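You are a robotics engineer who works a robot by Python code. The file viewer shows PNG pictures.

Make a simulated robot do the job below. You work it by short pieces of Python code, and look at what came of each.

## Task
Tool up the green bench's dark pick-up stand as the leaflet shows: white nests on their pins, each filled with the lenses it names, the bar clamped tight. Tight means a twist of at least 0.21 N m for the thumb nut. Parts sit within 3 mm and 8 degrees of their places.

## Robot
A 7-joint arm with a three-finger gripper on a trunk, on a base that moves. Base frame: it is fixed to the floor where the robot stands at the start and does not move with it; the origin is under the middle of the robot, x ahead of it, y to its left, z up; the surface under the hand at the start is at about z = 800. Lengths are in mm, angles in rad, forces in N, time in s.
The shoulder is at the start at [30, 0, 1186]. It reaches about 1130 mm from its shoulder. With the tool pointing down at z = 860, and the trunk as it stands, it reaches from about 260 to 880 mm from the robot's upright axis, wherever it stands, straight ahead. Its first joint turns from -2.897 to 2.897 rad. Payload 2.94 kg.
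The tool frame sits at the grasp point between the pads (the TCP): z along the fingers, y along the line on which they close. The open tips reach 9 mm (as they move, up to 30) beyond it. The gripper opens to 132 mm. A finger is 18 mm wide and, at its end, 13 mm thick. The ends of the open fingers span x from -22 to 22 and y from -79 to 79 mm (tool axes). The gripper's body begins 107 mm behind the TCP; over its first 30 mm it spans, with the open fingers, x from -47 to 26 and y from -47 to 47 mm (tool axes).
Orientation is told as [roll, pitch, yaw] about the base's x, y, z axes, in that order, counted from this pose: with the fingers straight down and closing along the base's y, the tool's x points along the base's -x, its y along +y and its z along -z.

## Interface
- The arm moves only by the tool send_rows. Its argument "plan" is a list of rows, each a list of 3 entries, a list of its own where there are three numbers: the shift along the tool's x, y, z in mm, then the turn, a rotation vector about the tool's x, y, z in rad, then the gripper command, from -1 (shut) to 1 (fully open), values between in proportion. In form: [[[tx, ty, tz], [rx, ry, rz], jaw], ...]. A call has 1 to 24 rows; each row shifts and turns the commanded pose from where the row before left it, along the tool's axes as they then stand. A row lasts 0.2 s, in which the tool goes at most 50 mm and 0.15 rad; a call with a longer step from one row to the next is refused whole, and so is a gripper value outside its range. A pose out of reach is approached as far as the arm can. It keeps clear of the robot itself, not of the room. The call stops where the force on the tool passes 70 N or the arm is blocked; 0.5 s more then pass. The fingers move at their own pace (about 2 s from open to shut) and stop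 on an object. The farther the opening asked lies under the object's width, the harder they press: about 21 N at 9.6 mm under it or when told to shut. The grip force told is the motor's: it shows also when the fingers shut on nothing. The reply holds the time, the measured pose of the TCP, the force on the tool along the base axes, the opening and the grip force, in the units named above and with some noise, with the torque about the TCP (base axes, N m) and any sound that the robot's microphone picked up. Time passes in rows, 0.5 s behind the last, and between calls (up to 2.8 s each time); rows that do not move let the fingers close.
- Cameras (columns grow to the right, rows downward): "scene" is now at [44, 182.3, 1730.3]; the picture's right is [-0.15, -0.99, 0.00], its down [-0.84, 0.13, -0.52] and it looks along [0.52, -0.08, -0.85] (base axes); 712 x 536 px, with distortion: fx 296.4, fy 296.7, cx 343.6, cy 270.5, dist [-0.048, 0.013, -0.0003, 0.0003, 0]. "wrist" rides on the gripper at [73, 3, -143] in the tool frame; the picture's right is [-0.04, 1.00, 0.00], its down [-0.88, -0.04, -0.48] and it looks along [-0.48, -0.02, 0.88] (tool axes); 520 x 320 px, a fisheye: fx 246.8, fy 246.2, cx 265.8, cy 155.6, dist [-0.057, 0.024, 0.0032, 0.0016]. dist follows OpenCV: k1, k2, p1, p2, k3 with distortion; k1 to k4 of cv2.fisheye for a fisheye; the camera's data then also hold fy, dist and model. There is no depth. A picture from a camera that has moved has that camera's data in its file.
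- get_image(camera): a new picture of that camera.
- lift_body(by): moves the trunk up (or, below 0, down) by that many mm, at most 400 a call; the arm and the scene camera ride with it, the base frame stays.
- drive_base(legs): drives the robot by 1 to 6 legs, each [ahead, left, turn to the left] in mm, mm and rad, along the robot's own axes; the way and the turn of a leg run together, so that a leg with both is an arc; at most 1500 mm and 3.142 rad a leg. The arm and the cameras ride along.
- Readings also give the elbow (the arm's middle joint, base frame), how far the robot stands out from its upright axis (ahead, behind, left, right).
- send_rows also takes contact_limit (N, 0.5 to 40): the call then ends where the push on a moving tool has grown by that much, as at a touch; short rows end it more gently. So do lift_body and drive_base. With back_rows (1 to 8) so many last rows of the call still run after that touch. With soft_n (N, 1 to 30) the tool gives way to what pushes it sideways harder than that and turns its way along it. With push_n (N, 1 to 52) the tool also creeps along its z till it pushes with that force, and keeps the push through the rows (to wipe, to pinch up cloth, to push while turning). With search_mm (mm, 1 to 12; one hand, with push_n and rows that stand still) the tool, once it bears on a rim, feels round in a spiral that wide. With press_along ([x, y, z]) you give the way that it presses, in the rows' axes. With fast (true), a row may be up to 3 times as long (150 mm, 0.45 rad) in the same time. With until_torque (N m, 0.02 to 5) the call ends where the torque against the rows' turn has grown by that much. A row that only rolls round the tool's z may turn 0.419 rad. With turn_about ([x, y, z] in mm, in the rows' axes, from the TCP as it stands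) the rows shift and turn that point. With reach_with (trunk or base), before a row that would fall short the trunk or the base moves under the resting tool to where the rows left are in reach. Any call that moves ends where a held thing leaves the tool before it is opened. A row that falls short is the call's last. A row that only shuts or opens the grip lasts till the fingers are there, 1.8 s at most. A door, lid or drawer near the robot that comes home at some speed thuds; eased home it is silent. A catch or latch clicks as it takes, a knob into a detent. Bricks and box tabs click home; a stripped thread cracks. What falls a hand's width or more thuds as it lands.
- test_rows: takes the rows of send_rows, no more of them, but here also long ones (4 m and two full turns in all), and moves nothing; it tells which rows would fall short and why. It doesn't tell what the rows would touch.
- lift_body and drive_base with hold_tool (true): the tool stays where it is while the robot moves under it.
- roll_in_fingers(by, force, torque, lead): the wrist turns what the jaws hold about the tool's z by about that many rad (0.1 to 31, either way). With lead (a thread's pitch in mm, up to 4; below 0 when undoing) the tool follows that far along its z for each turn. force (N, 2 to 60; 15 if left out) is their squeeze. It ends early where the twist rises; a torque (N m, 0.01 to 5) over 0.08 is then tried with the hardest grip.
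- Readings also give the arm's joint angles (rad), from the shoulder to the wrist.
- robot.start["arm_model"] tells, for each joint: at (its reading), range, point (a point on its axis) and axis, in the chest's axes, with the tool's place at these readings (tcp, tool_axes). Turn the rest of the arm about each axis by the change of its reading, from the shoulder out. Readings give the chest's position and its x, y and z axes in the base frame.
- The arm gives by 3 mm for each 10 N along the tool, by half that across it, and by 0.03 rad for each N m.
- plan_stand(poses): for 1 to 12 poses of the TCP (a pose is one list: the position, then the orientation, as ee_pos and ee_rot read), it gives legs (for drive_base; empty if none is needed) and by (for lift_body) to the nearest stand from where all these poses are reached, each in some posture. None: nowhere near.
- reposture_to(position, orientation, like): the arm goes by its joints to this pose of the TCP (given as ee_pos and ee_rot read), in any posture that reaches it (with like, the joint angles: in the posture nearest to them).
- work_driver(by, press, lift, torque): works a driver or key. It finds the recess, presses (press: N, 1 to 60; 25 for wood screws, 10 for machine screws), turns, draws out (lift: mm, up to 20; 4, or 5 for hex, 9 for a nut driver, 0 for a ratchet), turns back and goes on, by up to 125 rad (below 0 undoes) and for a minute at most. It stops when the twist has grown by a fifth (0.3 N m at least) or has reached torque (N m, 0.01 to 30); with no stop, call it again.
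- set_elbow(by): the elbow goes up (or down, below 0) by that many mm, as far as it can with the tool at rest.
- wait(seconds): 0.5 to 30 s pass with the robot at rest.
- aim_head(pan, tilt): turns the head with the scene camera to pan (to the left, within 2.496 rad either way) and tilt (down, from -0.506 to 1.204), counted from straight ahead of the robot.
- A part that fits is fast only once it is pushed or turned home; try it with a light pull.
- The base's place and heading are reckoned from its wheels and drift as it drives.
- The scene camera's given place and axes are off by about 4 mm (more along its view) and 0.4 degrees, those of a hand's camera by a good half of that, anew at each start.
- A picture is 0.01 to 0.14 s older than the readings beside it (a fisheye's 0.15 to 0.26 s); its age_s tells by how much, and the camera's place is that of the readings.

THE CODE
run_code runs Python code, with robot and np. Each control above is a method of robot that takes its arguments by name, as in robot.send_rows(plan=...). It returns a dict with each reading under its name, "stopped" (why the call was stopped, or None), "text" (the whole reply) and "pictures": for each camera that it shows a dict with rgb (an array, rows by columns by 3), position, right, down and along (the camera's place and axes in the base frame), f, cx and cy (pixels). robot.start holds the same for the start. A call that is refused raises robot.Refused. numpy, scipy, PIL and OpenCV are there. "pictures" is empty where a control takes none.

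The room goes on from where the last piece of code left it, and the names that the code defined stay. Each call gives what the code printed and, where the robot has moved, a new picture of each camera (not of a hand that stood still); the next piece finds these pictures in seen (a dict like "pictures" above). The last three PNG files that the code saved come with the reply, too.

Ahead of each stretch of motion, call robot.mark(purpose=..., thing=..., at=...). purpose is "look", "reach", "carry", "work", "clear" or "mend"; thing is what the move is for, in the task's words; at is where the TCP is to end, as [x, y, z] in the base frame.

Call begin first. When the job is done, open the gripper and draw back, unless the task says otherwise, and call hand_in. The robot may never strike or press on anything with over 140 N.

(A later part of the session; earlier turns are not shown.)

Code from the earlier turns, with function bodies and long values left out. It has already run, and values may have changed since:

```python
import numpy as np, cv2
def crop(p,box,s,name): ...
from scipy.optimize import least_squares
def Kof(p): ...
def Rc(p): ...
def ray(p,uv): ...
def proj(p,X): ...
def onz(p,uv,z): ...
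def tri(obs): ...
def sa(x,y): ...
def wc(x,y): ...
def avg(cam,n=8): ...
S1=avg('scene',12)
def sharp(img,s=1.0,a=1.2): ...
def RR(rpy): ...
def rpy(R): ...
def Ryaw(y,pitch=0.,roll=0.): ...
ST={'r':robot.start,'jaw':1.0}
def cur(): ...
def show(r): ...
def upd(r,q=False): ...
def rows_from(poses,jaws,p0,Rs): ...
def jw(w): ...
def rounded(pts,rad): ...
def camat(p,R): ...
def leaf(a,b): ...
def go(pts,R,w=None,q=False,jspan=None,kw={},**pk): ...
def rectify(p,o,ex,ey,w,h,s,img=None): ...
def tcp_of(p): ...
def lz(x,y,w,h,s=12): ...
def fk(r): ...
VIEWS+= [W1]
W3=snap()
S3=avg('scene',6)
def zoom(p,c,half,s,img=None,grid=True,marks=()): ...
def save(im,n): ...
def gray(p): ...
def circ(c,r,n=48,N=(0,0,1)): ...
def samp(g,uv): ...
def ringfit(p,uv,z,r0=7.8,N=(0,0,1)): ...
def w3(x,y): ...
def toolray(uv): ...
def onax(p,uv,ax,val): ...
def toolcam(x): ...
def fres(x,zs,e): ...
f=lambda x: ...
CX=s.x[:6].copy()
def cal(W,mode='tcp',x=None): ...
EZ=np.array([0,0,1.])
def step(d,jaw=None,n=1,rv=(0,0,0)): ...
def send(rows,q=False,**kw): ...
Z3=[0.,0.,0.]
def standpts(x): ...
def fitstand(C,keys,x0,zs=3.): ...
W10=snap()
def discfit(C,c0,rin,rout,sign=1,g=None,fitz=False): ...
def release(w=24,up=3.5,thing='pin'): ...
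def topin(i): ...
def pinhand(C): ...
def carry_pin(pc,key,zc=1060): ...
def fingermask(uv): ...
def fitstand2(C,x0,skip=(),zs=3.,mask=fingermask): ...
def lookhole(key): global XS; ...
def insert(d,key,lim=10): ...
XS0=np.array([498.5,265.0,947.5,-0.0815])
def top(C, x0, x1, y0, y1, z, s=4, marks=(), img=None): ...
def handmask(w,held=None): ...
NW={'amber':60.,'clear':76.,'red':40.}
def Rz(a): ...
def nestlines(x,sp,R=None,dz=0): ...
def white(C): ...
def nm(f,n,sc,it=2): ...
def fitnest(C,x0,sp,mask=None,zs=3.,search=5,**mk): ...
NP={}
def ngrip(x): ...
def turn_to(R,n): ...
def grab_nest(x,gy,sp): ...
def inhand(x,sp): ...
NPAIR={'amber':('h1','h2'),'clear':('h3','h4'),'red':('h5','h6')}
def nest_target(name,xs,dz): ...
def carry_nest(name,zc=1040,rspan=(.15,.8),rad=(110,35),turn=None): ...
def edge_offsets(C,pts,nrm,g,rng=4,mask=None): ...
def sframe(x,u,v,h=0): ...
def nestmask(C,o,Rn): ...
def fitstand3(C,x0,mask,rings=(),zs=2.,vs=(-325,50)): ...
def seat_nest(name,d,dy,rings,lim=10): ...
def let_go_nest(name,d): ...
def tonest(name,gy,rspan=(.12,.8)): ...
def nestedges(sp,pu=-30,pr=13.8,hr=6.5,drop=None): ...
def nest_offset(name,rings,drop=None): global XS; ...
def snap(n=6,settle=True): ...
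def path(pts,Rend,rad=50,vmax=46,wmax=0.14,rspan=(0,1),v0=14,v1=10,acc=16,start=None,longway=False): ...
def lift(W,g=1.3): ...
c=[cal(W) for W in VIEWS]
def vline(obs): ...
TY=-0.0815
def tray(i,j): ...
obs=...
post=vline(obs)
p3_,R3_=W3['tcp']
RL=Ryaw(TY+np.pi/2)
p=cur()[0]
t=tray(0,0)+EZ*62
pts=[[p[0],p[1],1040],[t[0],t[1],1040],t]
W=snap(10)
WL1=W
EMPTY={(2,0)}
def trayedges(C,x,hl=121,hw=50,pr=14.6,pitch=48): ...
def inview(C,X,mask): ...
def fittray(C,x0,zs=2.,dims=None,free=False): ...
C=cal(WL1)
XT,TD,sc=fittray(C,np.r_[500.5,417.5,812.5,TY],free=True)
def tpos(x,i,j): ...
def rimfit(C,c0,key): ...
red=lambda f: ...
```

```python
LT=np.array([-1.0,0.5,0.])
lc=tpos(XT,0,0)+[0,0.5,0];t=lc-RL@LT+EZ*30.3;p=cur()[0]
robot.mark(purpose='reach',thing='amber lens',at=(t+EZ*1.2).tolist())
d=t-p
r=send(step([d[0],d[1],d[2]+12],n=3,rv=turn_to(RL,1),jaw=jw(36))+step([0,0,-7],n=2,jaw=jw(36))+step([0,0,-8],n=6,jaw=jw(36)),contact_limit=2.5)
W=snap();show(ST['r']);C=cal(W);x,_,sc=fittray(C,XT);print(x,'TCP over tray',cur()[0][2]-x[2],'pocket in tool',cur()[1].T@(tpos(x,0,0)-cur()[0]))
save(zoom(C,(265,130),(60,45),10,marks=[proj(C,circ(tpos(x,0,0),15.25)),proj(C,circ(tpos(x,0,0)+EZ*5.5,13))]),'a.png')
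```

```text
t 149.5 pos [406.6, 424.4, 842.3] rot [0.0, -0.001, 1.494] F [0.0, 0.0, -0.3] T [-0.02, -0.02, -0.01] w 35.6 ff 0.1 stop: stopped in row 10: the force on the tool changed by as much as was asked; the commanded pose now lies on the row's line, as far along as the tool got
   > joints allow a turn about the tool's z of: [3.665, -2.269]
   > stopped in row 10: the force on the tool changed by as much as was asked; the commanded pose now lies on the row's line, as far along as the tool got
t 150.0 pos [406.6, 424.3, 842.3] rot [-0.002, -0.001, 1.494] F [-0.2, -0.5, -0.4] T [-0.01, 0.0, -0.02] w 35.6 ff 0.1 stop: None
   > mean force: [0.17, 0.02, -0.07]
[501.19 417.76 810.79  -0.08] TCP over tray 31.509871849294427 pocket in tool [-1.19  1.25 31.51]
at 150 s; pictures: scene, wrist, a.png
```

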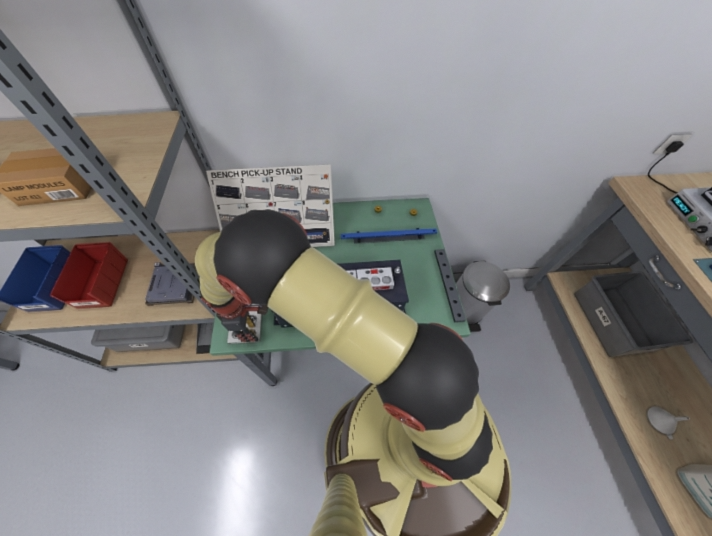

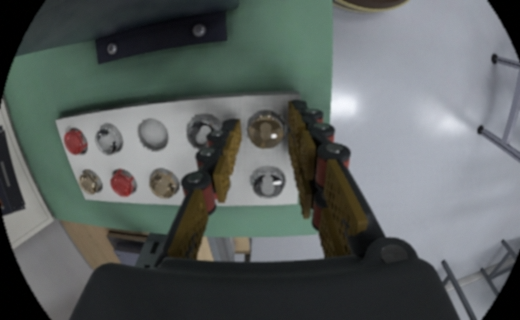

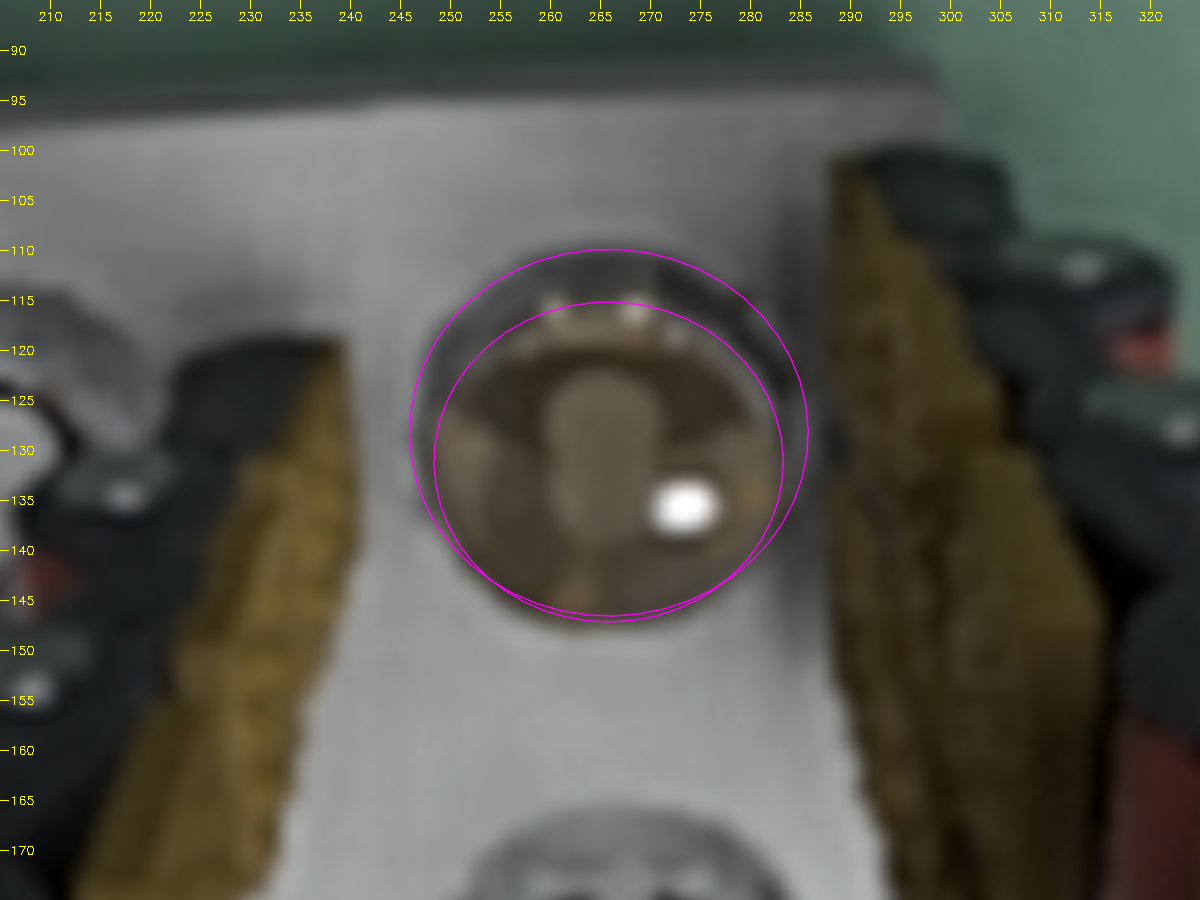

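```python
r=send([[Z3,Z3,jw(19)]])
W=snap();WLG=W;show(ST['r']);C=cal(W);x,_,sc=fittray(C,XT);print(x,'TCP over tray',cur()[0][2]-x[2],'pocket in tool',cur()[1].T@(tpos(x,0,0)-cur()[0]))
save(zoom(C,(265,130),(60,45),10,marks=[proj(C,circ(tpos(x,0,0),15.25)),proj(toolcam(CX),circ((-1,0.5,25.5),13))]),'a.png')
```

```text
t 151.0 pos [406.4, 423.6, 841.5] rot [0.0, -0.001, 1.494] F [-0.9, -0.6, -0.6] T [0.04, 0.03, -0.03] w 25.0 ff 12.3 stop: None
   > mean force: [0.13, 0.21, 0.08]
   > joints allow a turn about the tool's z of: [3.665, -2.269]
t 151.5 pos [406.4, 423.6, 841.5] rot [0.0, -0.001, 1.494] F [0.2, -1.0, -0.6] T [0.01, -0.04, 0.03] w 25.0 ff 12.2 stop: None
   > mean force: [0.47, -0.17, 0.11]
[499.88 417.06 810.03  -0.08] TCP over tray 31.47085917477898 pocket in tool [-1.13  2.29 31.47]
at 152 s; pictures: scene, wrist, a.png
```

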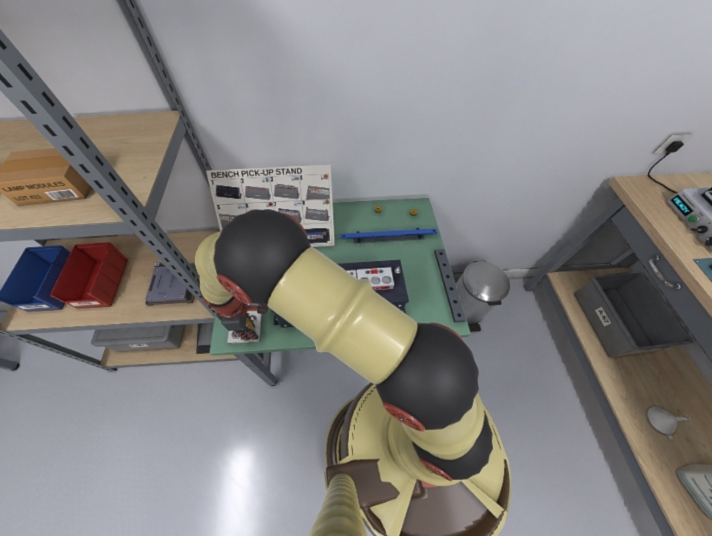

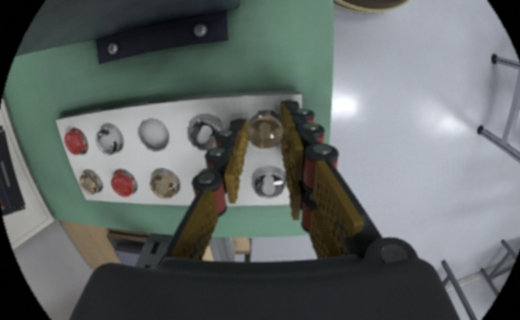

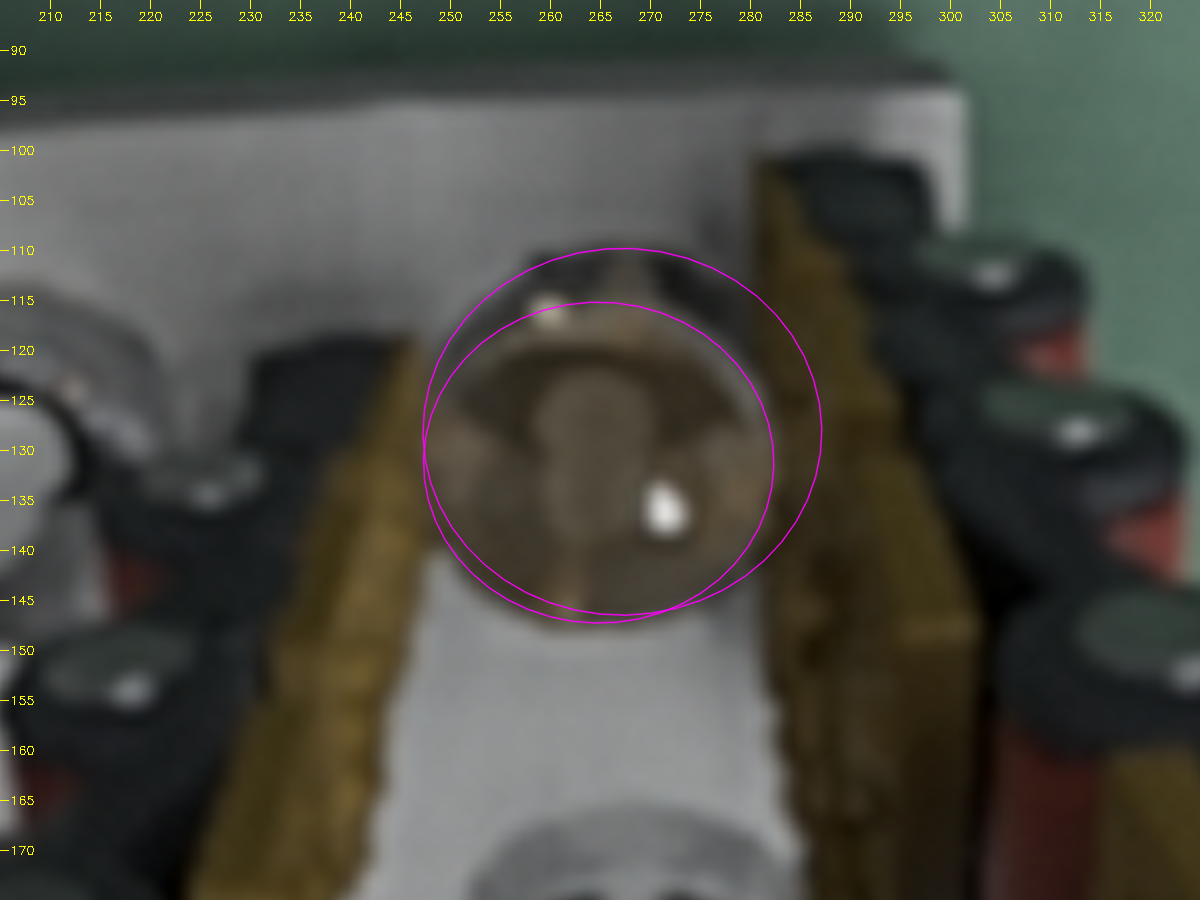

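```python
LT=np.array([-1.4,0.2,0.])
def nestx(name,xs=None):
    xs=XS0 if xs is None else xs;P=standpts(xs);a,b=NPAIR[name];return np.r_[(P[a]+P[b])/2+24.7*EZ,xs[3]]
def pocket(x,v): return np.array(x[:3])+Rz(x[3])@[-30,v,0]
def lensmask(w):
    m=handmask(w);T=toolcam(CX)
    cv2.fillConvexPoly(m,cv2.convexHull(np.int32(np.round(proj(T,np.r_[circ((-1.4,.2,22),15),circ((-1.4,.2,42),14)])))),1);return m
FULL={'amber':set(),'clear':set(),'red':set()}
def fitnests(C,name,mask,zs=1.5):
    # the named nest's edges; filled pockets count only on the camera's side
    g=white(C);x0=nestx(name);x=x0.copy();P,N=nestedges(NW[name]);keep=np.ones(len(P),bool)
    for v in FULL[name]:
        c0=np.array([-30,v,0]);on=np.abs(np.linalg.norm(P-c0,axis=1)-13.8)<.01;keep&=~on
    P,N=P[keep],N[keep]
    for e in(2.,0.9):
        ok=inview(C,P@Rz(x[3]).T+x[:3],mask);p,n=P[ok],N[ok]
        def cost(x):
            R=Rz(x[3]);a=samp(g,proj(C,(p+e*n)@R.T+x[:3]));b=samp(g,proj(C,(p-e*n)@R.T+x[:3]))
            return -np.mean(np.tanh((a-b)/60))*60+.03*((x[2]-x0[2])/zs)**2+.03*((x[3]-x0[3])/.01)**2
        if e>1:
            b=min((cost(x+[a,b,0,0]),a,b) for a in np.arange(-4,4.1,2) for b in np.arange(-4,4.1,2));x=x+[b[1],b[2],0,0]
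        x=x+nm(lambda y:cost(x+y),4,np.array([1,1,1,.01]))
    return x,-cost(x),ok.sum()
def lookpocket(name,v,held=True):
    W=snap();C=cal(W);x,sc,n=fitnests(C,name,lensmask(W['width']) if held else handmask(W['width']));p,R=cur()
    d=pocket(x,v)-(p+R@(LT+[0,0,30.5]));print(name,v,'nest',x[:3],round(x[3],4),round(sc,1),n,'pocket - tips',d)
    save(zoom(C,(265,125),(70,100),6,marks=[proj(C,l) for l in nestlines(x,NW[name])]+[proj(toolcam(CX),circ(LT+[0,0,25.5],13))]),'a.png')
    return d
def carry_lens(name,v,zc=1052):
    p=cur()[0];t=pocket(nestx(name),v)-RL@LT+EZ*(30.5+19)
    robot.mark(purpose='carry',thing=name+' lens',at=(t-EZ*18).tolist())
    r=go([[p[0],p[1],zc],[t[0],t[1],zc],t],RL,rad=[65,25],v0=7,v1=6,acc=14)
    assert r['width']>23 and not r['stopped']
    return lookpocket(name,v)
d=carry_lens('amber',32)
```

```text
t 154.2 pos [466.6, 269.0, 1022.2] rot [0.005, 0.005, 1.486] F [-1.0, -0.2, -0.5] T [0.05, -0.05, -0.01] w 25.0 ff 11.5 stop: None
   > joints allow a turn about the tool's z of: [3.84, -1.92]
amber 32 nest [496.1  234.75 973.82] -0.0889 42.5 196 pocket - tips [  0.6   -0.79 -17.38]
at 155 s; pictures: scene, wrist, a.png
```

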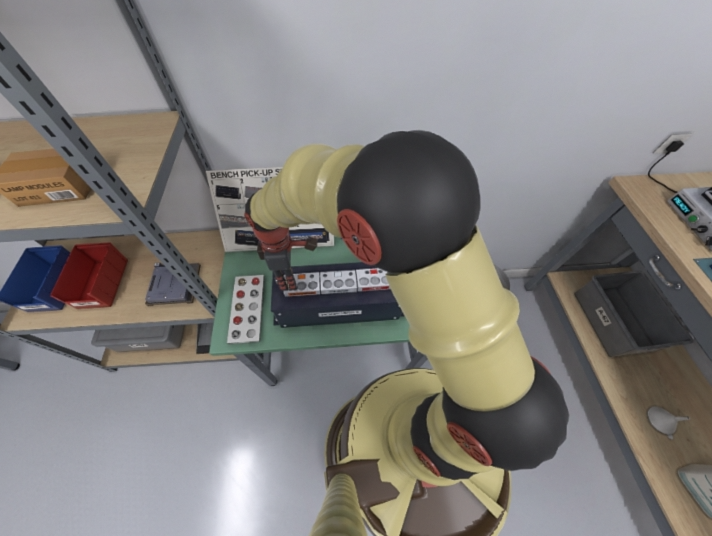

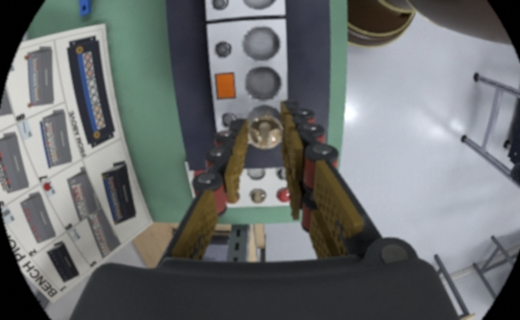

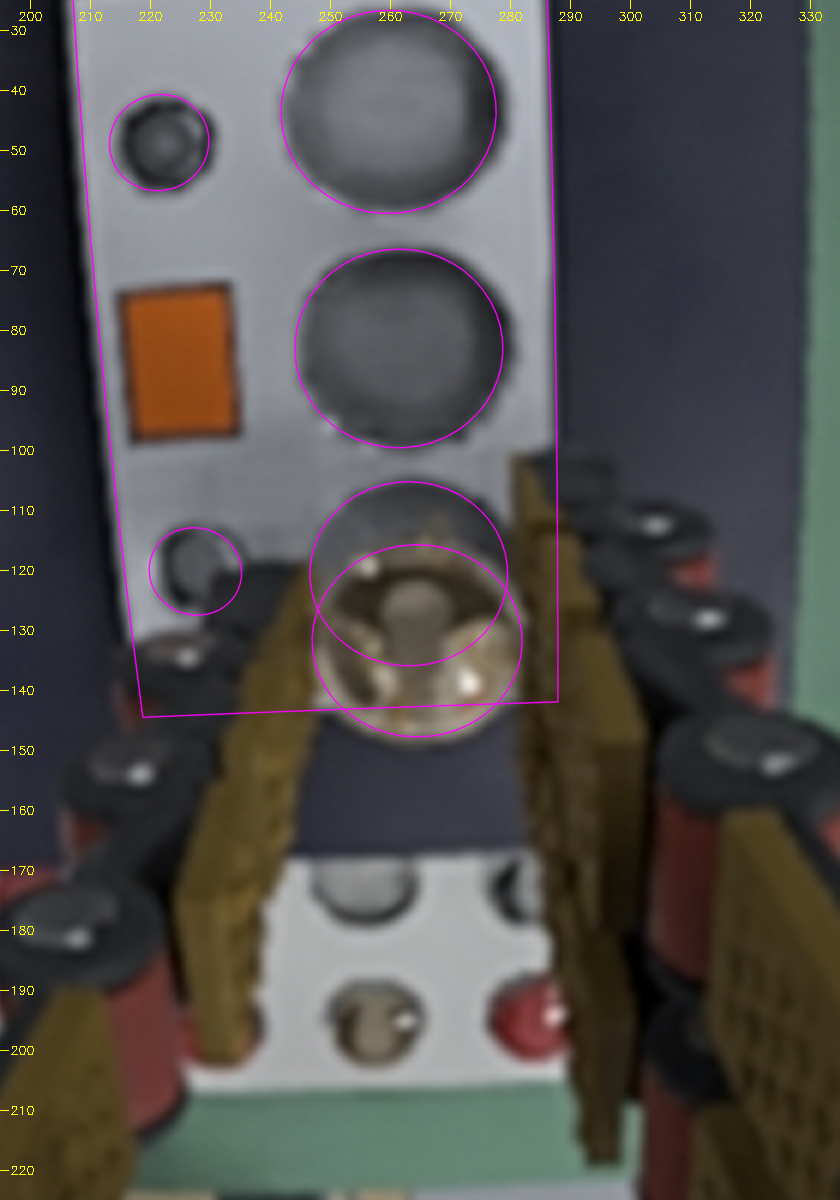

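```python
def nmodel(sp,dm):
    # dm: back u, front u, half length, pocket u, pocket pitch, pocket r, hole r
    P=[];N=[];K=[]
    for t in np.linspace(-48,48,40): P+=[(dm[0],t),(dm[1],t)];N+=[(-1,0),(1,0)];K+=['b','f']
    for t in np.linspace(-46,6,24): P+=[(t,dm[2]),(t,-dm[2])];N+=[(0,-1),(0,1)];K+=['e+','e-']
    for c0,r,n,k in[((0,sp/2),dm[6],16,'h'),((0,-sp/2),dm[6],16,'h')]+[((dm[3],v/32*dm[4]),dm[5],40,'p%d'%v) for v in(-32,0,32)]:
        for a in np.linspace(0,2*np.pi,n,endpoint=False):
            d=np.array([np.cos(a),np.sin(a)]);P.append(np.array(c0)+r*d);N.append(d);K.append(k)
    P=np.array(P,float);N=np.array(N,float);return np.c_[P,0*P[:,0]],np.c_[N,0*P[:,0]],np.array(K)
def find_edges(C,g,X,Nw,rng,mask,minc=14):
    s=np.arange(-rng,rng+.01,.1);pts=X[:,None]+s[None,:,None]*Nw[:,None];uv=proj(C,pts)
    ok=inview(C,X+Nw*rng,mask)&inview(C,X-Nw*rng,mask)&inview(C,X,mask)
    I=samp(g,uv);d=np.gradient(I,axis=1);k=d.argmax(1);dm=d.max(1)
    w=np.maximum(d-.6*dm[:,None],0)*(np.abs(s[None]-s[k][:,None])<1.5);o=(w*s).sum(1)/np.maximum(w.sum(1),1e-9)
    ok&=(dm*10>minc*.4)&(np.abs(o)<rng-.5)
    return proj(C,X+Nw*o[:,None]),ok
ND=np.array([10,-50,52,-30,32,13.8,6.5])
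def fitnest2(C,x0,sp,mask,skip=(),zs=1.5,free=False,z0=None):
    g=white(C);x=np.array(x0,float);dm=ND.copy();z0=x0[2] if z0 is None else z0
    for rng in(2.5,1.8):
        P,N,K=nmodel(sp,dm);R=Rz(x[3]);uv,ok=find_edges(C,g,P@R.T+x[:3],N@R.T,rng,mask)
        cl=R.T@(C['position']-x[:3]);sk=list(skip)+(['e+'] if cl[1]>50 else [])+(['e-'] if cl[1]<-50 else [])
        ok&=~np.isin(K,sk)
        def f(y):
            d_=y[4:] if free else dm;P,N,_=nmodel(sp,d_);R=Rz(y[3]);X=(onz(C,uv[ok],y[2])-y[:3])@R
            return np.r_[((X-P[ok])*N[ok]).sum(1)/.3,(y[2]-z0)/zs,((d_-ND)/[1,1,1,1,.03,1,1] if free else [])]
        s=least_squares(f,np.r_[x,dm] if free else x,loss='soft_l1');x=s.x[:4]
        if free: dm=s.x[4:]
    return x,dm,np.median(np.abs(s.fun[:ok.sum()]))*.3,ok.sum()
D=[]
for i,nm_ in((25,'amber'),(28,'amber'),(30,'clear'),(32,'clear'),(34,'red'),(35,'red'),(36,'red'),(37,'red')):
    Cq=cal(VIEWS[i]);p,R=VIEWS[i]['tcp']
    x0=NP[nm_].copy() if p[2]<900 else nestx(nm_)+[0,0,p[2]-987,0]
    x0,_,_=fitnest(Cq,x0,NW[nm_]);x,dm,e,n=fitnest2(Cq,x0,NW[nm_],handmask(Cq['width']),free=True,zs=3);print(i,x,dm,round(e,2),n);D.append(dm)
print(np.median(D,0))
```

```text
25 [ 617.61 -147.3   824.95   -1.93] [ 10.88 -48.82  51.94 -29.7   32.01  14.     6.57] 0.14 210
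28 [495.08 234.52 973.89  -0.08] [ 11.73 -48.3   52.07 -29.24  32.02  14.07   6.51] 0.17 207
30 [618.24  61.56 824.03   1.76] [ 11.01 -49.24  52.5  -30.09  32.15  14.1    6.44] 0.14 207
32 [488.16 125.8  973.54  -0.08] [ 11.5  -48.62  52.57 -29.59  32.1   14.     6.34] 0.12 207
34 [597.56 233.3  823.53   2.97] [ 11.35 -48.61  51.98 -29.63  32.02  14.14   6.32] 0.12 256
35 [596.92 233.09 824.95   2.97] [ 11.22 -48.48  51.97 -29.5   32.    13.99   6.48] 0.16 211
36 [475.6   23.29 999.61  -0.09] [ 11.39 -48.31  51.9  -29.45  32.02  13.98   6.23] 0.18 200
37 [478.88  19.69 973.55  -0.08] [ 11.66 -48.19  51.97 -29.29  32.03  14.03   6.36] 0.16 209
[ 11.37 -48.55  51.98 -29.55  32.02  14.02   6.4 ]
at 155 s; pictures: none, as the robot has not moved
```

```python
ND=np.array([11.05,-48.9,52,-29.9,32,14.0,6.4])
def pocket(x,v): return np.array(x[:3])+Rz(x[3])@[ND[3],v,0]
def nestlines(x,sp,R=None,dz=0):
    R=Rz(x[3]);cs=[(ND[0],52,0),(ND[0],-52,0),(ND[1],-52,0),(ND[1],52,0)]
    L=[np.concatenate([np.linspace(a,b,10) for a,b in zip(cs,cs[1:]+cs[:1])])]
    L+=[circ((0,s*sp/2,0),6.4) for s in(1,-1)]+[circ((ND[3],v,0),14) for v in(-32,0,32)]
    return [(l+[0,0,dz])@R.T+x[:3] for l in L]
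def lookpocket(name,v,held=True,W=None):
    W=snap() if W is None else W;C=cal(W);mask=lensmask(W['width']) if held else handmask(W['width'])
    x,sc,n=fitnests(C,name,mask);p,R=W['tcp']
    x,_,e,n=fitnest2(C,x,NW[name],mask,skip=['p%d'%k for k in FULL[name]],z0=973.2)
    d=pocket(x,v)-(p+R@(LT+[0,0,30.5]));print(name,v,'nest',x[:3],round(x[3],4),round(e,2),n,'pocket - tips',d)
    save(zoom(C,(265,110),(70,100),6,marks=[proj(C,l) for l in nestlines(x,NW[name])]+[proj(toolcam(CX),circ(LT+[0,0,25.5],13))]),'a.png')
    return d
d=lookpocket('amber',32,W=VIEWS[-1])
```

```text
amber 32 nest [495.55 234.9  974.06] -0.0881 0.22 185 pocket - tips [  0.13  -0.67 -17.14]
at 155 s; pictures: a.png
```

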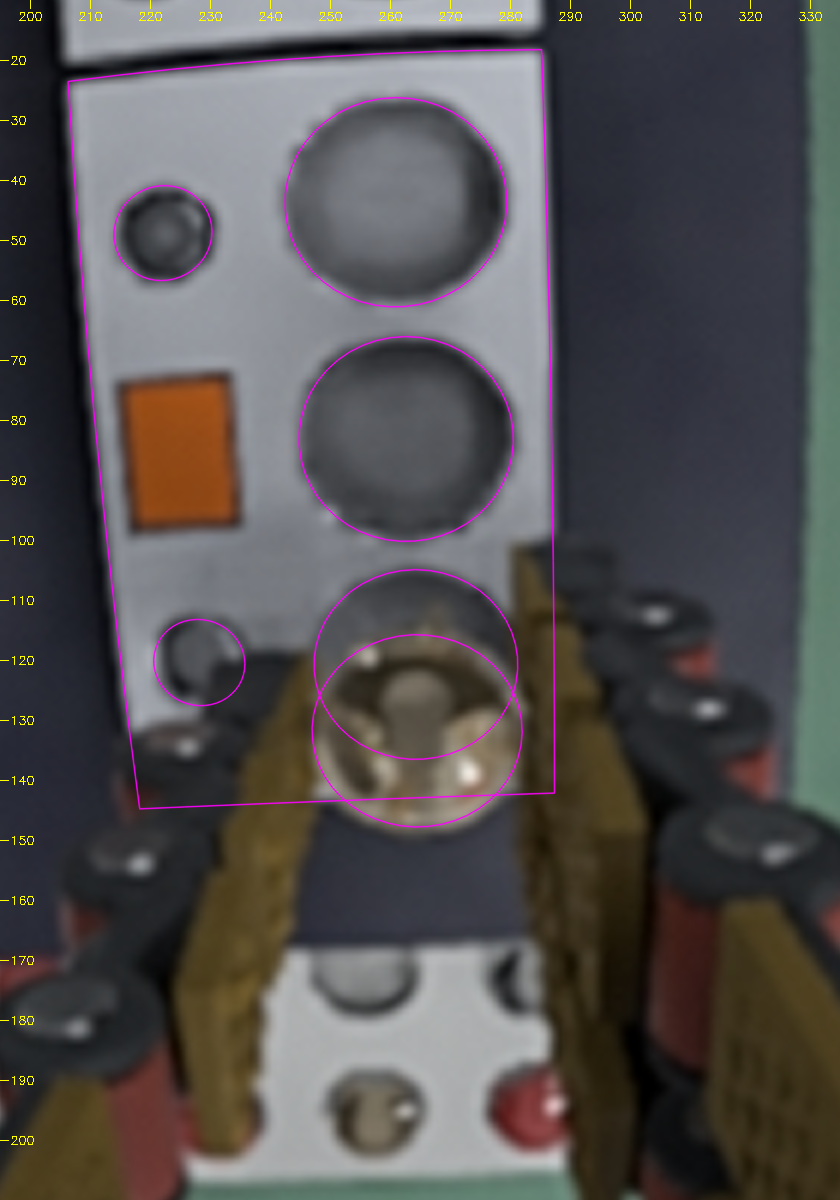

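```python
def lower_lens(name,v,d):
    robot.mark(purpose='carry',thing=name+' lens',at=(cur()[0]+d).tolist())
    r=send(step([d[0],d[1],d[2]+13],n=2)+step([0,0,-9],n=3)+step([0,0,-6],n=4),contact_limit=2.5)
    return lookpocket(name,v)
d=lower_lens('amber',32,d+[0,-.3,0])
```

```text
t 157.3 pos [469.2, 268.1, 1004.1] rot [0.005, 0.005, 1.486] F [0.8, -0.2, 0.7] T [-0.01, 0.02, -0.01] w 25.0 ff 11.2 stop: stopped in row 9: the force on the tool changed by as much as was asked; the commanded pose now lies on the row's line, as far along as the tool got
   > joints allow a turn about the tool's z of: [3.84, -1.92]
   > stopped in row 9: the force on the tool changed by as much as was asked; the commanded pose now lies on the row's line, as far along as the tool got
amber 32 nest [495.15 234.1  973.29] -0.0834 0.22 174 pocket - tips [-0.94 -0.8  -0.31]
at 158 s; pictures: scene, wrist, a.png
```

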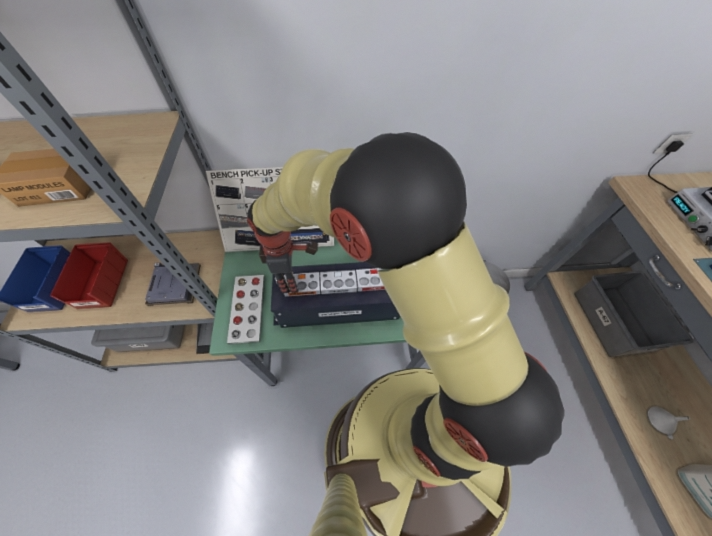

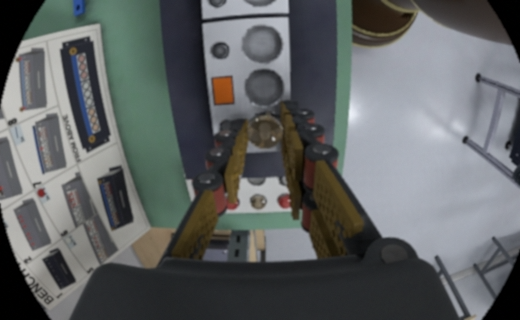

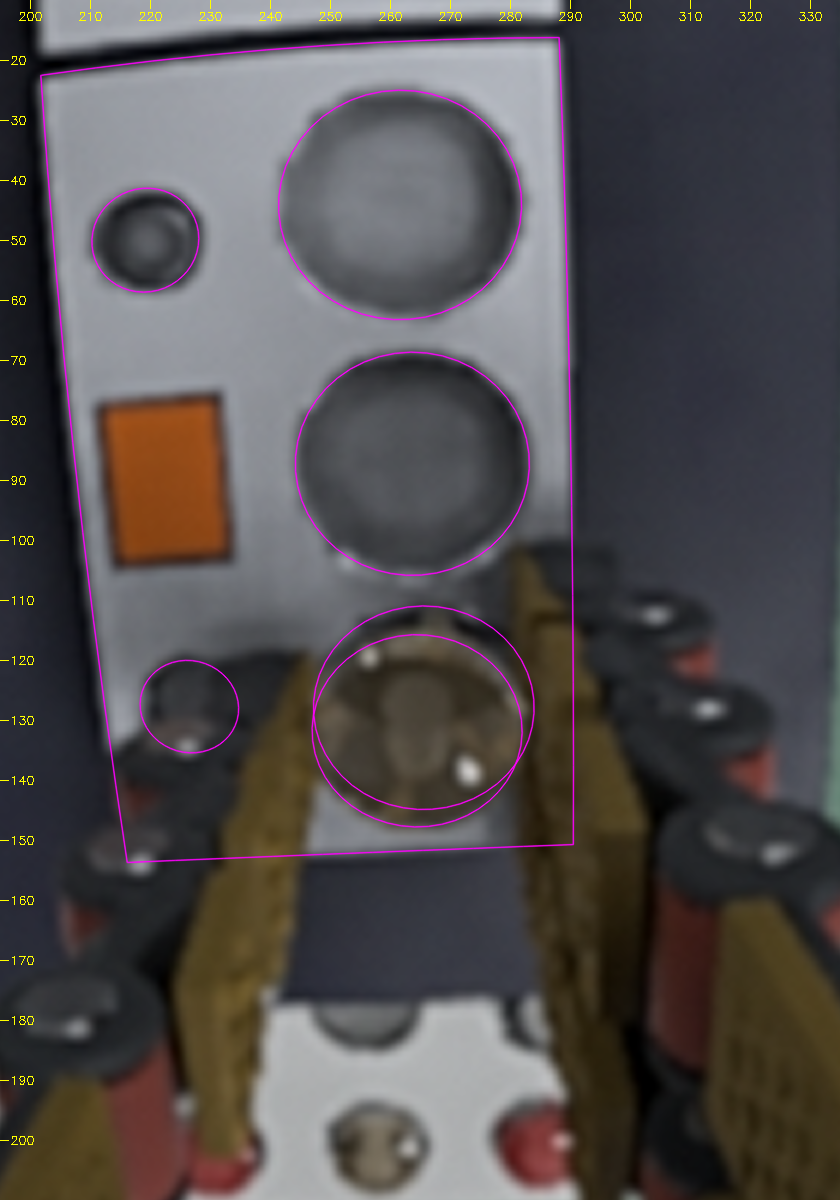

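```python
def drop_lens(name,v,d):
    robot.mark(purpose='clear',thing=name+' lens',at=(cur()[0]+EZ*40).tolist())
    rows=(step([d[0]*.8,d[1]*.8,0.2]) if np.hypot(d[0],d[1])>0.7 else [])+[[Z3,Z3,jw(36)]]
    r=send(rows);FULL[name].add(v);return r
r=drop_lens('amber',32,d+[0,-.3,0])
d=lookpocket('amber',32,held=False);W=VIEWS[-1];C=cal(W);p,R=cur();pc_=p+R@(LT+[0,0,30.5])+d
save(np.hstack([zoom(VIEWS[-2],(265,130),26,13,img=lift(VIEWS[-2],1.5)),zoom(C,(265,130),26,13,img=lift(W,1.5),marks=[proj(C,circ(pc_,14))])]),'b.png')
```

```text
t 158.9 pos [468.1, 268.1, 1004.9] rot [0.005, 0.005, 1.488] F [-0.9, -0.2, 1.5] T [0.05, -0.04, -0.01] w 35.9 ff 0.0 stop: None
   > joints allow a turn about the tool's z of: [3.84, -1.92]
amber 32 nest [494.55 235.82 973.99] -0.0838 0.22 187 pocket - tips [-0.43  0.84 -0.41]
at 159 s; pictures: scene, wrist, a.png, b.png
```

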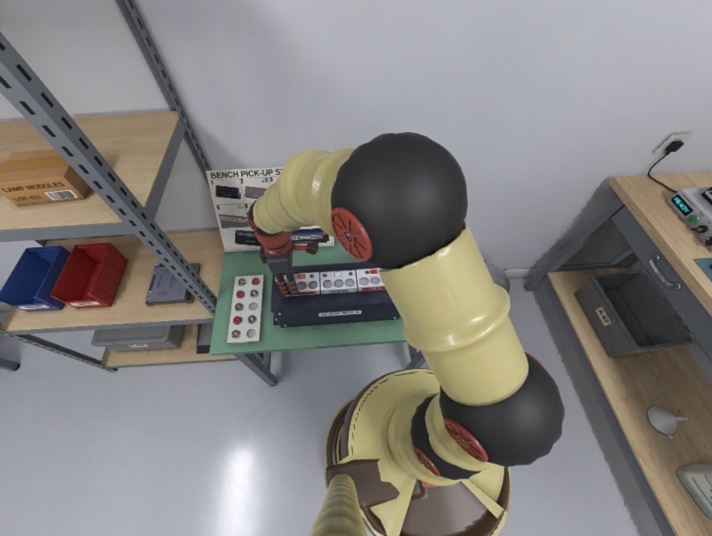

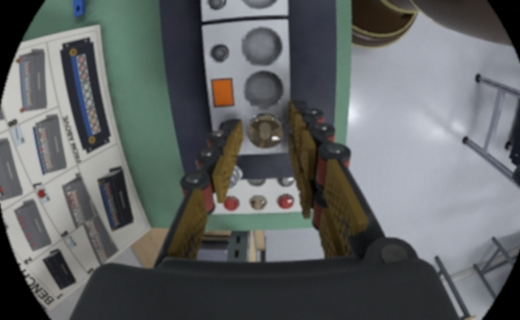

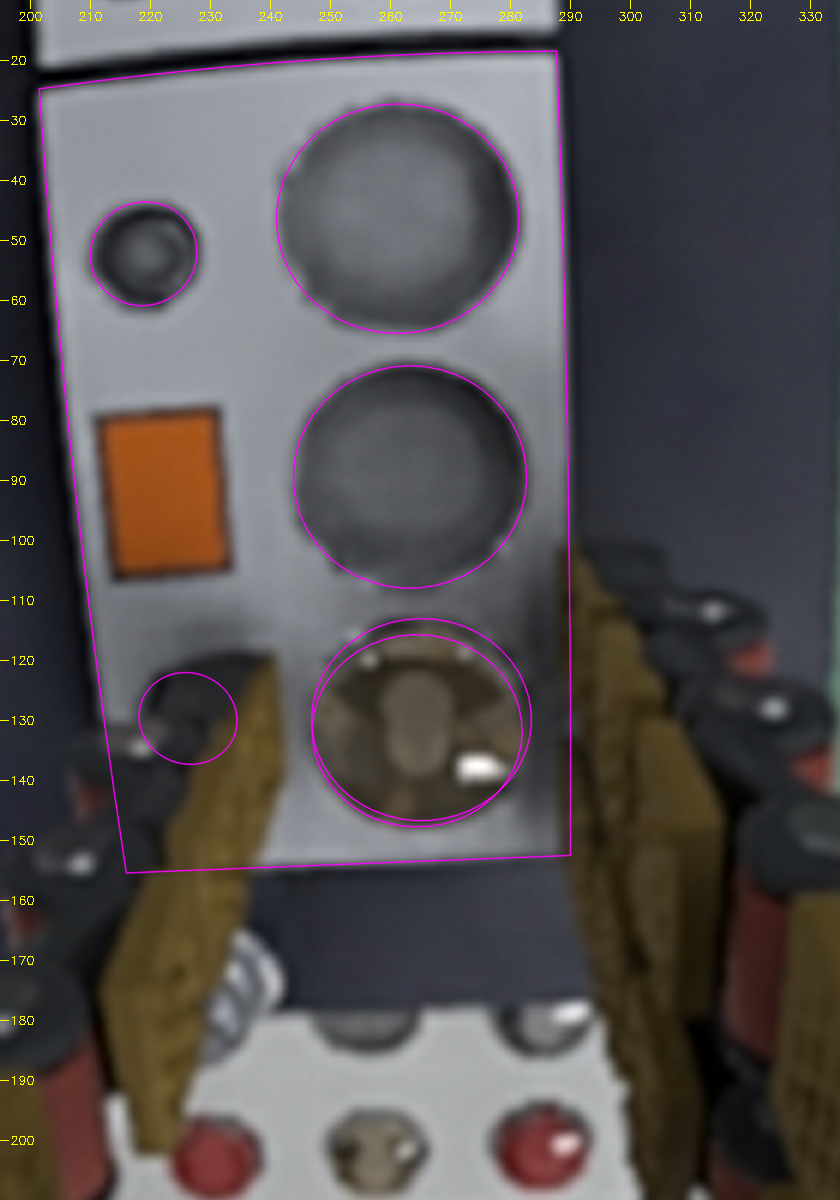

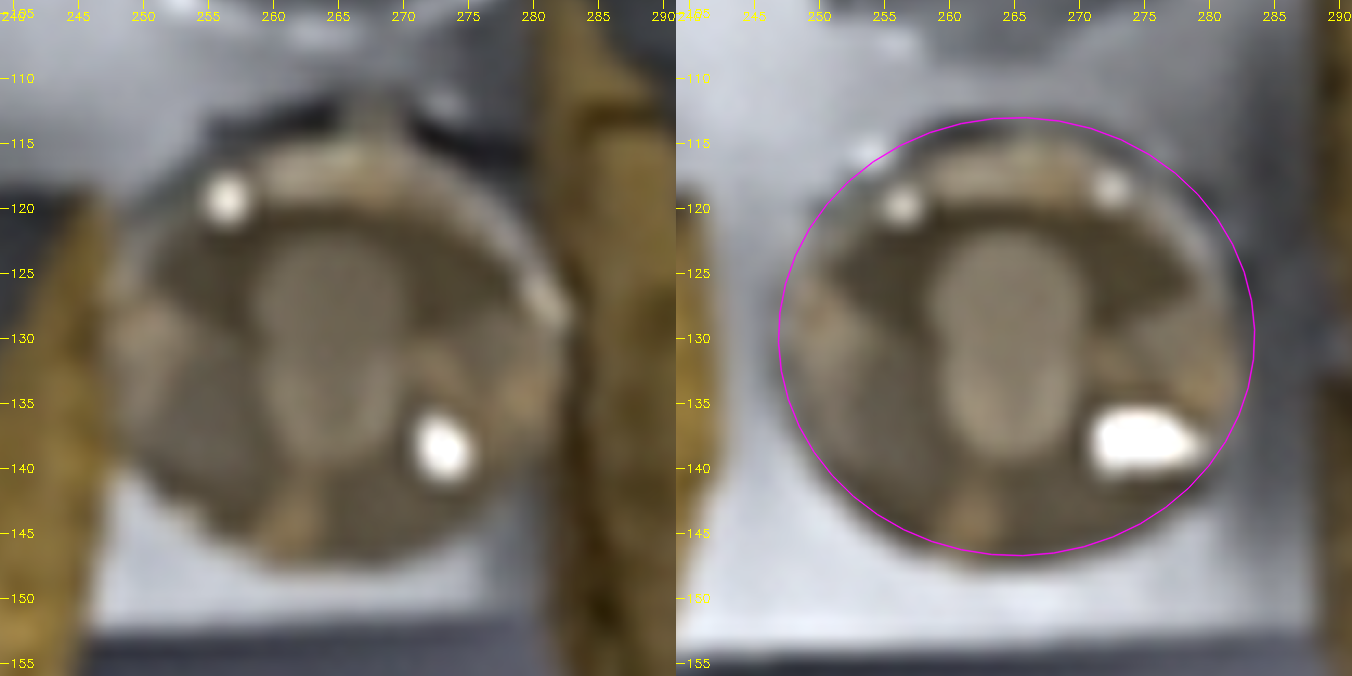

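```python
def fittray2(C,x0,free=False,zs=1.5,z0=811.):
    g=white(C);mask=handmask(C['width']);x=np.array(x0,float);dm=np.array(TD2,float)
    for rng in(3.5,2.5,1.8):
        P,N=trayedges(C,x,*dm);R=Rz(x[3]);uv,ok=find_edges(C,g,P@R.T+x[:3],N@R.T,rng,mask);xr=x.copy()
        isc=np.arange(len(P))>=148;isl=np.arange(len(P))<100
        def f(y):
            R=Rz(y[3]);X=(onz(C,uv[ok],y[2])-y[:3])@R;e=((X-P[ok])*N[ok]).sum(1)
            if free: e=e+np.where(isc,-(y[6]-dm[2]),np.where(isl,y[5]-dm[1],y[4]-dm[0]))[ok]
            return np.r_[e/.3,(y[2]-z0)/zs]
        s=least_squares(f,np.r_[x,dm[:3]] if free else x,loss='soft_l1');x=s.x[:4]
        if free: dm[:3]=s.x[4:]
    return x,dm,np.median(np.abs(s.fun[:-1]))*.3,ok.sum()
TD2=[122.3,51.1,15.1,48]
iT=[i for i,W in enumerate(VIEWS) if W is WL1][0]
res=[fittray2(cal(VIEWS[i]),XT,free=True) for i in(iT,iT+1,iT+2,8)]
for q in res: print(q)
TD2=np.mean([q[1] for q in res[:3]],0)
for i in(iT,iT+1,iT+2): x=fittray2(cal(VIEWS[i]),XT)[0];print(x,VIEWS[i]['tcp'][0][2]-x[2])
HTOUCH=VIEWS[iT+1]['tcp'][0][2]-fittray2(cal(VIEWS[iT+1]),XT)[0][2]
EMPTY.add((0,0));XT=np.array([500.7,417.7,811.,-0.0834])
def to_lens(name,ij):
    p=cur()[0];t=tpos(XT,*ij)-RL@LT+EZ*(HTOUCH+22)
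    robot.mark(purpose='reach',thing=name+' lens',at=(t-EZ*22).tolist())
    zc=1043
    r=go([[p[0],p[1],zc],[t[0],t[1],zc],t],RL,w=36,rad=[25,60],v0=9,v1=6,acc=14)
    assert not r['stopped']
    W=snap();C=cal(W);x,_,e,n=fittray2(C,XT);p,R=cur()
    d=tpos(x,*ij)+EZ*(HTOUCH+.3)-(p+R@LT);print('tray',x,round(e,2),n,'to go',d)
    save(zoom(C,(265,130),(100,70),5,marks=[proj(C,circ(tpos(x,i,j),15.1)) for i in range(5) for j in range(2)]),'b.png')
    return d
d=to_lens('amber',(2,1))
```

```text
(array([500.85, 418.27, 810.43,  -0.08]), array([122.8 ,  51.23,  15.24,  48.  ]), np.float64(0.13178690313934038), np.int64(254))
(array([501.3 , 417.94, 810.41,  -0.08]), array([123.12,  51.23,  15.21,  48.  ]), np.float64(0.13584539906607843), np.int64(246))
(array([500.07, 417.25, 809.62,  -0.08]), array([122.9 ,  51.21,  15.24,  48.  ]), np.float64(0.14232427761346328), np.int64(236))
(array([501.99, 416.61, 810.09,  -0.08]), array([122.83,  51.52,  15.04,  48.  ]), np.float64(0.17084654766316557), np.int64(289))
[500.85 418.3  810.36  -0.08] 65.94490177058594
[501.29 417.91 810.48  -0.08] 31.819477287181826
[500.08 417.27 809.59  -0.08] 31.9107582587975
t 162.1 pos [504.8, 463.4, 863.8] rot [0.0, -0.002, 1.491] F [-0.1, 0.3, 0.7] T [0.01, -0.01, 0.04] w 36.6 ff 0.2 stop: None
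   > joints allow a turn about the tool's z of: [3.665, -2.269]
tray [500.52 419.21 808.43  -0.08] 0.11 289 to go [ -0.33   1.95 -22.85]
at 163 s; pictures: scene, wrist, b.png
```

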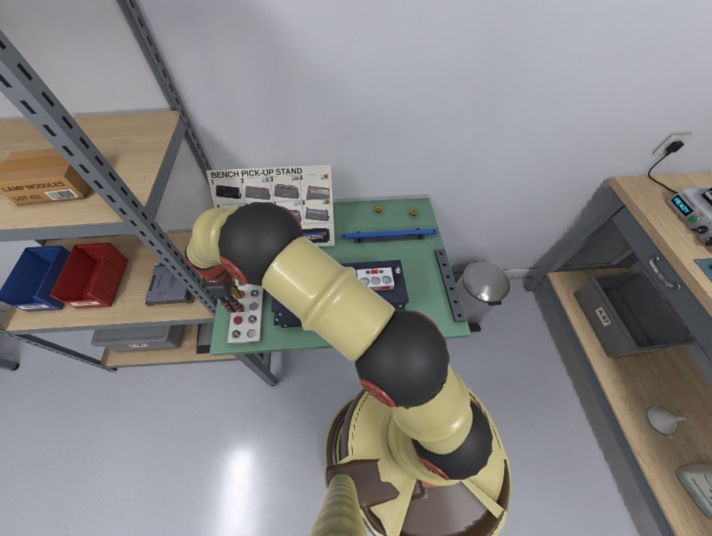

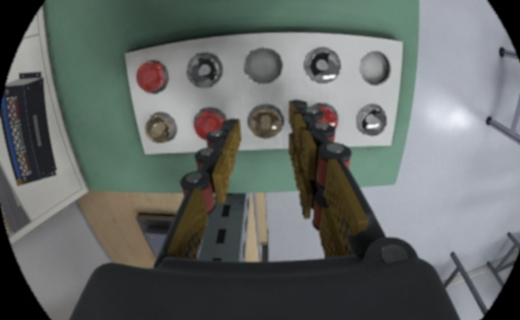

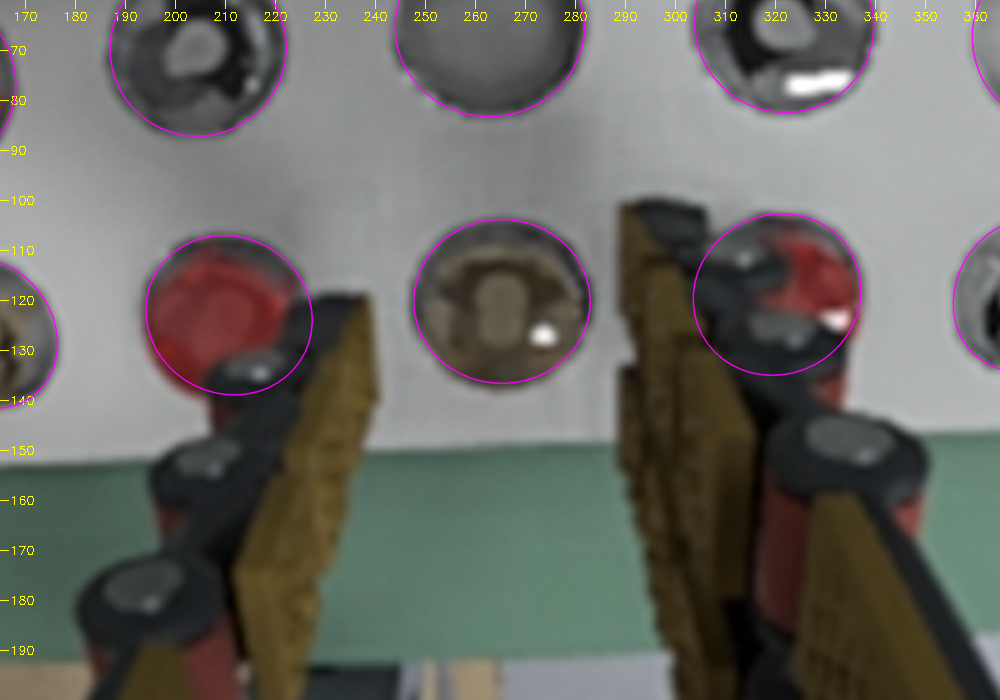

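```python
def grip_lens(ij,d):
    rows=step([d[0],d[1],d[2]+11],n=2)+step([0,0,-7])+step([0,0,-4])+step([0,0,0])+[[Z3,Z3,jw(19)]]
    r=send(rows)
    W=snap(4,settle=False);C=cal(W);x,_,e,n=fittray2(C,XT);p,R=cur()
    print('pocket in tool',R.T@(tpos(x,*ij)-p));EMPTY.add(ij)
    save(zoom(C,(265,130),(40,30),10,img=lift(W,1.4),marks=[proj(toolcam(CX),circ(LT+[0,0,25.5],13))]),'b.png')
    assert 24<r['width']<27 and not r['stopped']
grip_lens((2,1),d)
d=carry_lens('amber',0)
```

```text
t 164.3 pos [504.2, 466.3, 842.3] rot [0.001, 0.0, 1.491] F [-0.1, 0.0, -0.1] T [0.0, 0.03, 0.0] w 24.8 ff 9.8 stop: None
   > mean force: [-0.06, -0.11, 0.37]
   > joints allow a turn about the tool's z of: [3.665, -2.269]
pocket in tool [-1.06  0.39 32.37]
t 167.2 pos [463.9, 234.4, 1020.5] rot [0.001, 0.0, 1.491] F [0.6, 1.0, 0.1] T [0.01, 0.0, -0.01] w 24.8 ff 9.6 stop: None
   > joints allow a turn about the tool's z of: [4.014, -1.92]
amber 0 nest [495.79 235.01 973.85] -0.0803 0.16 100 pocket - tips [ -0.2    0.3  -15.35]
at 168 s; pictures: scene, wrist, b.png, a.png
```

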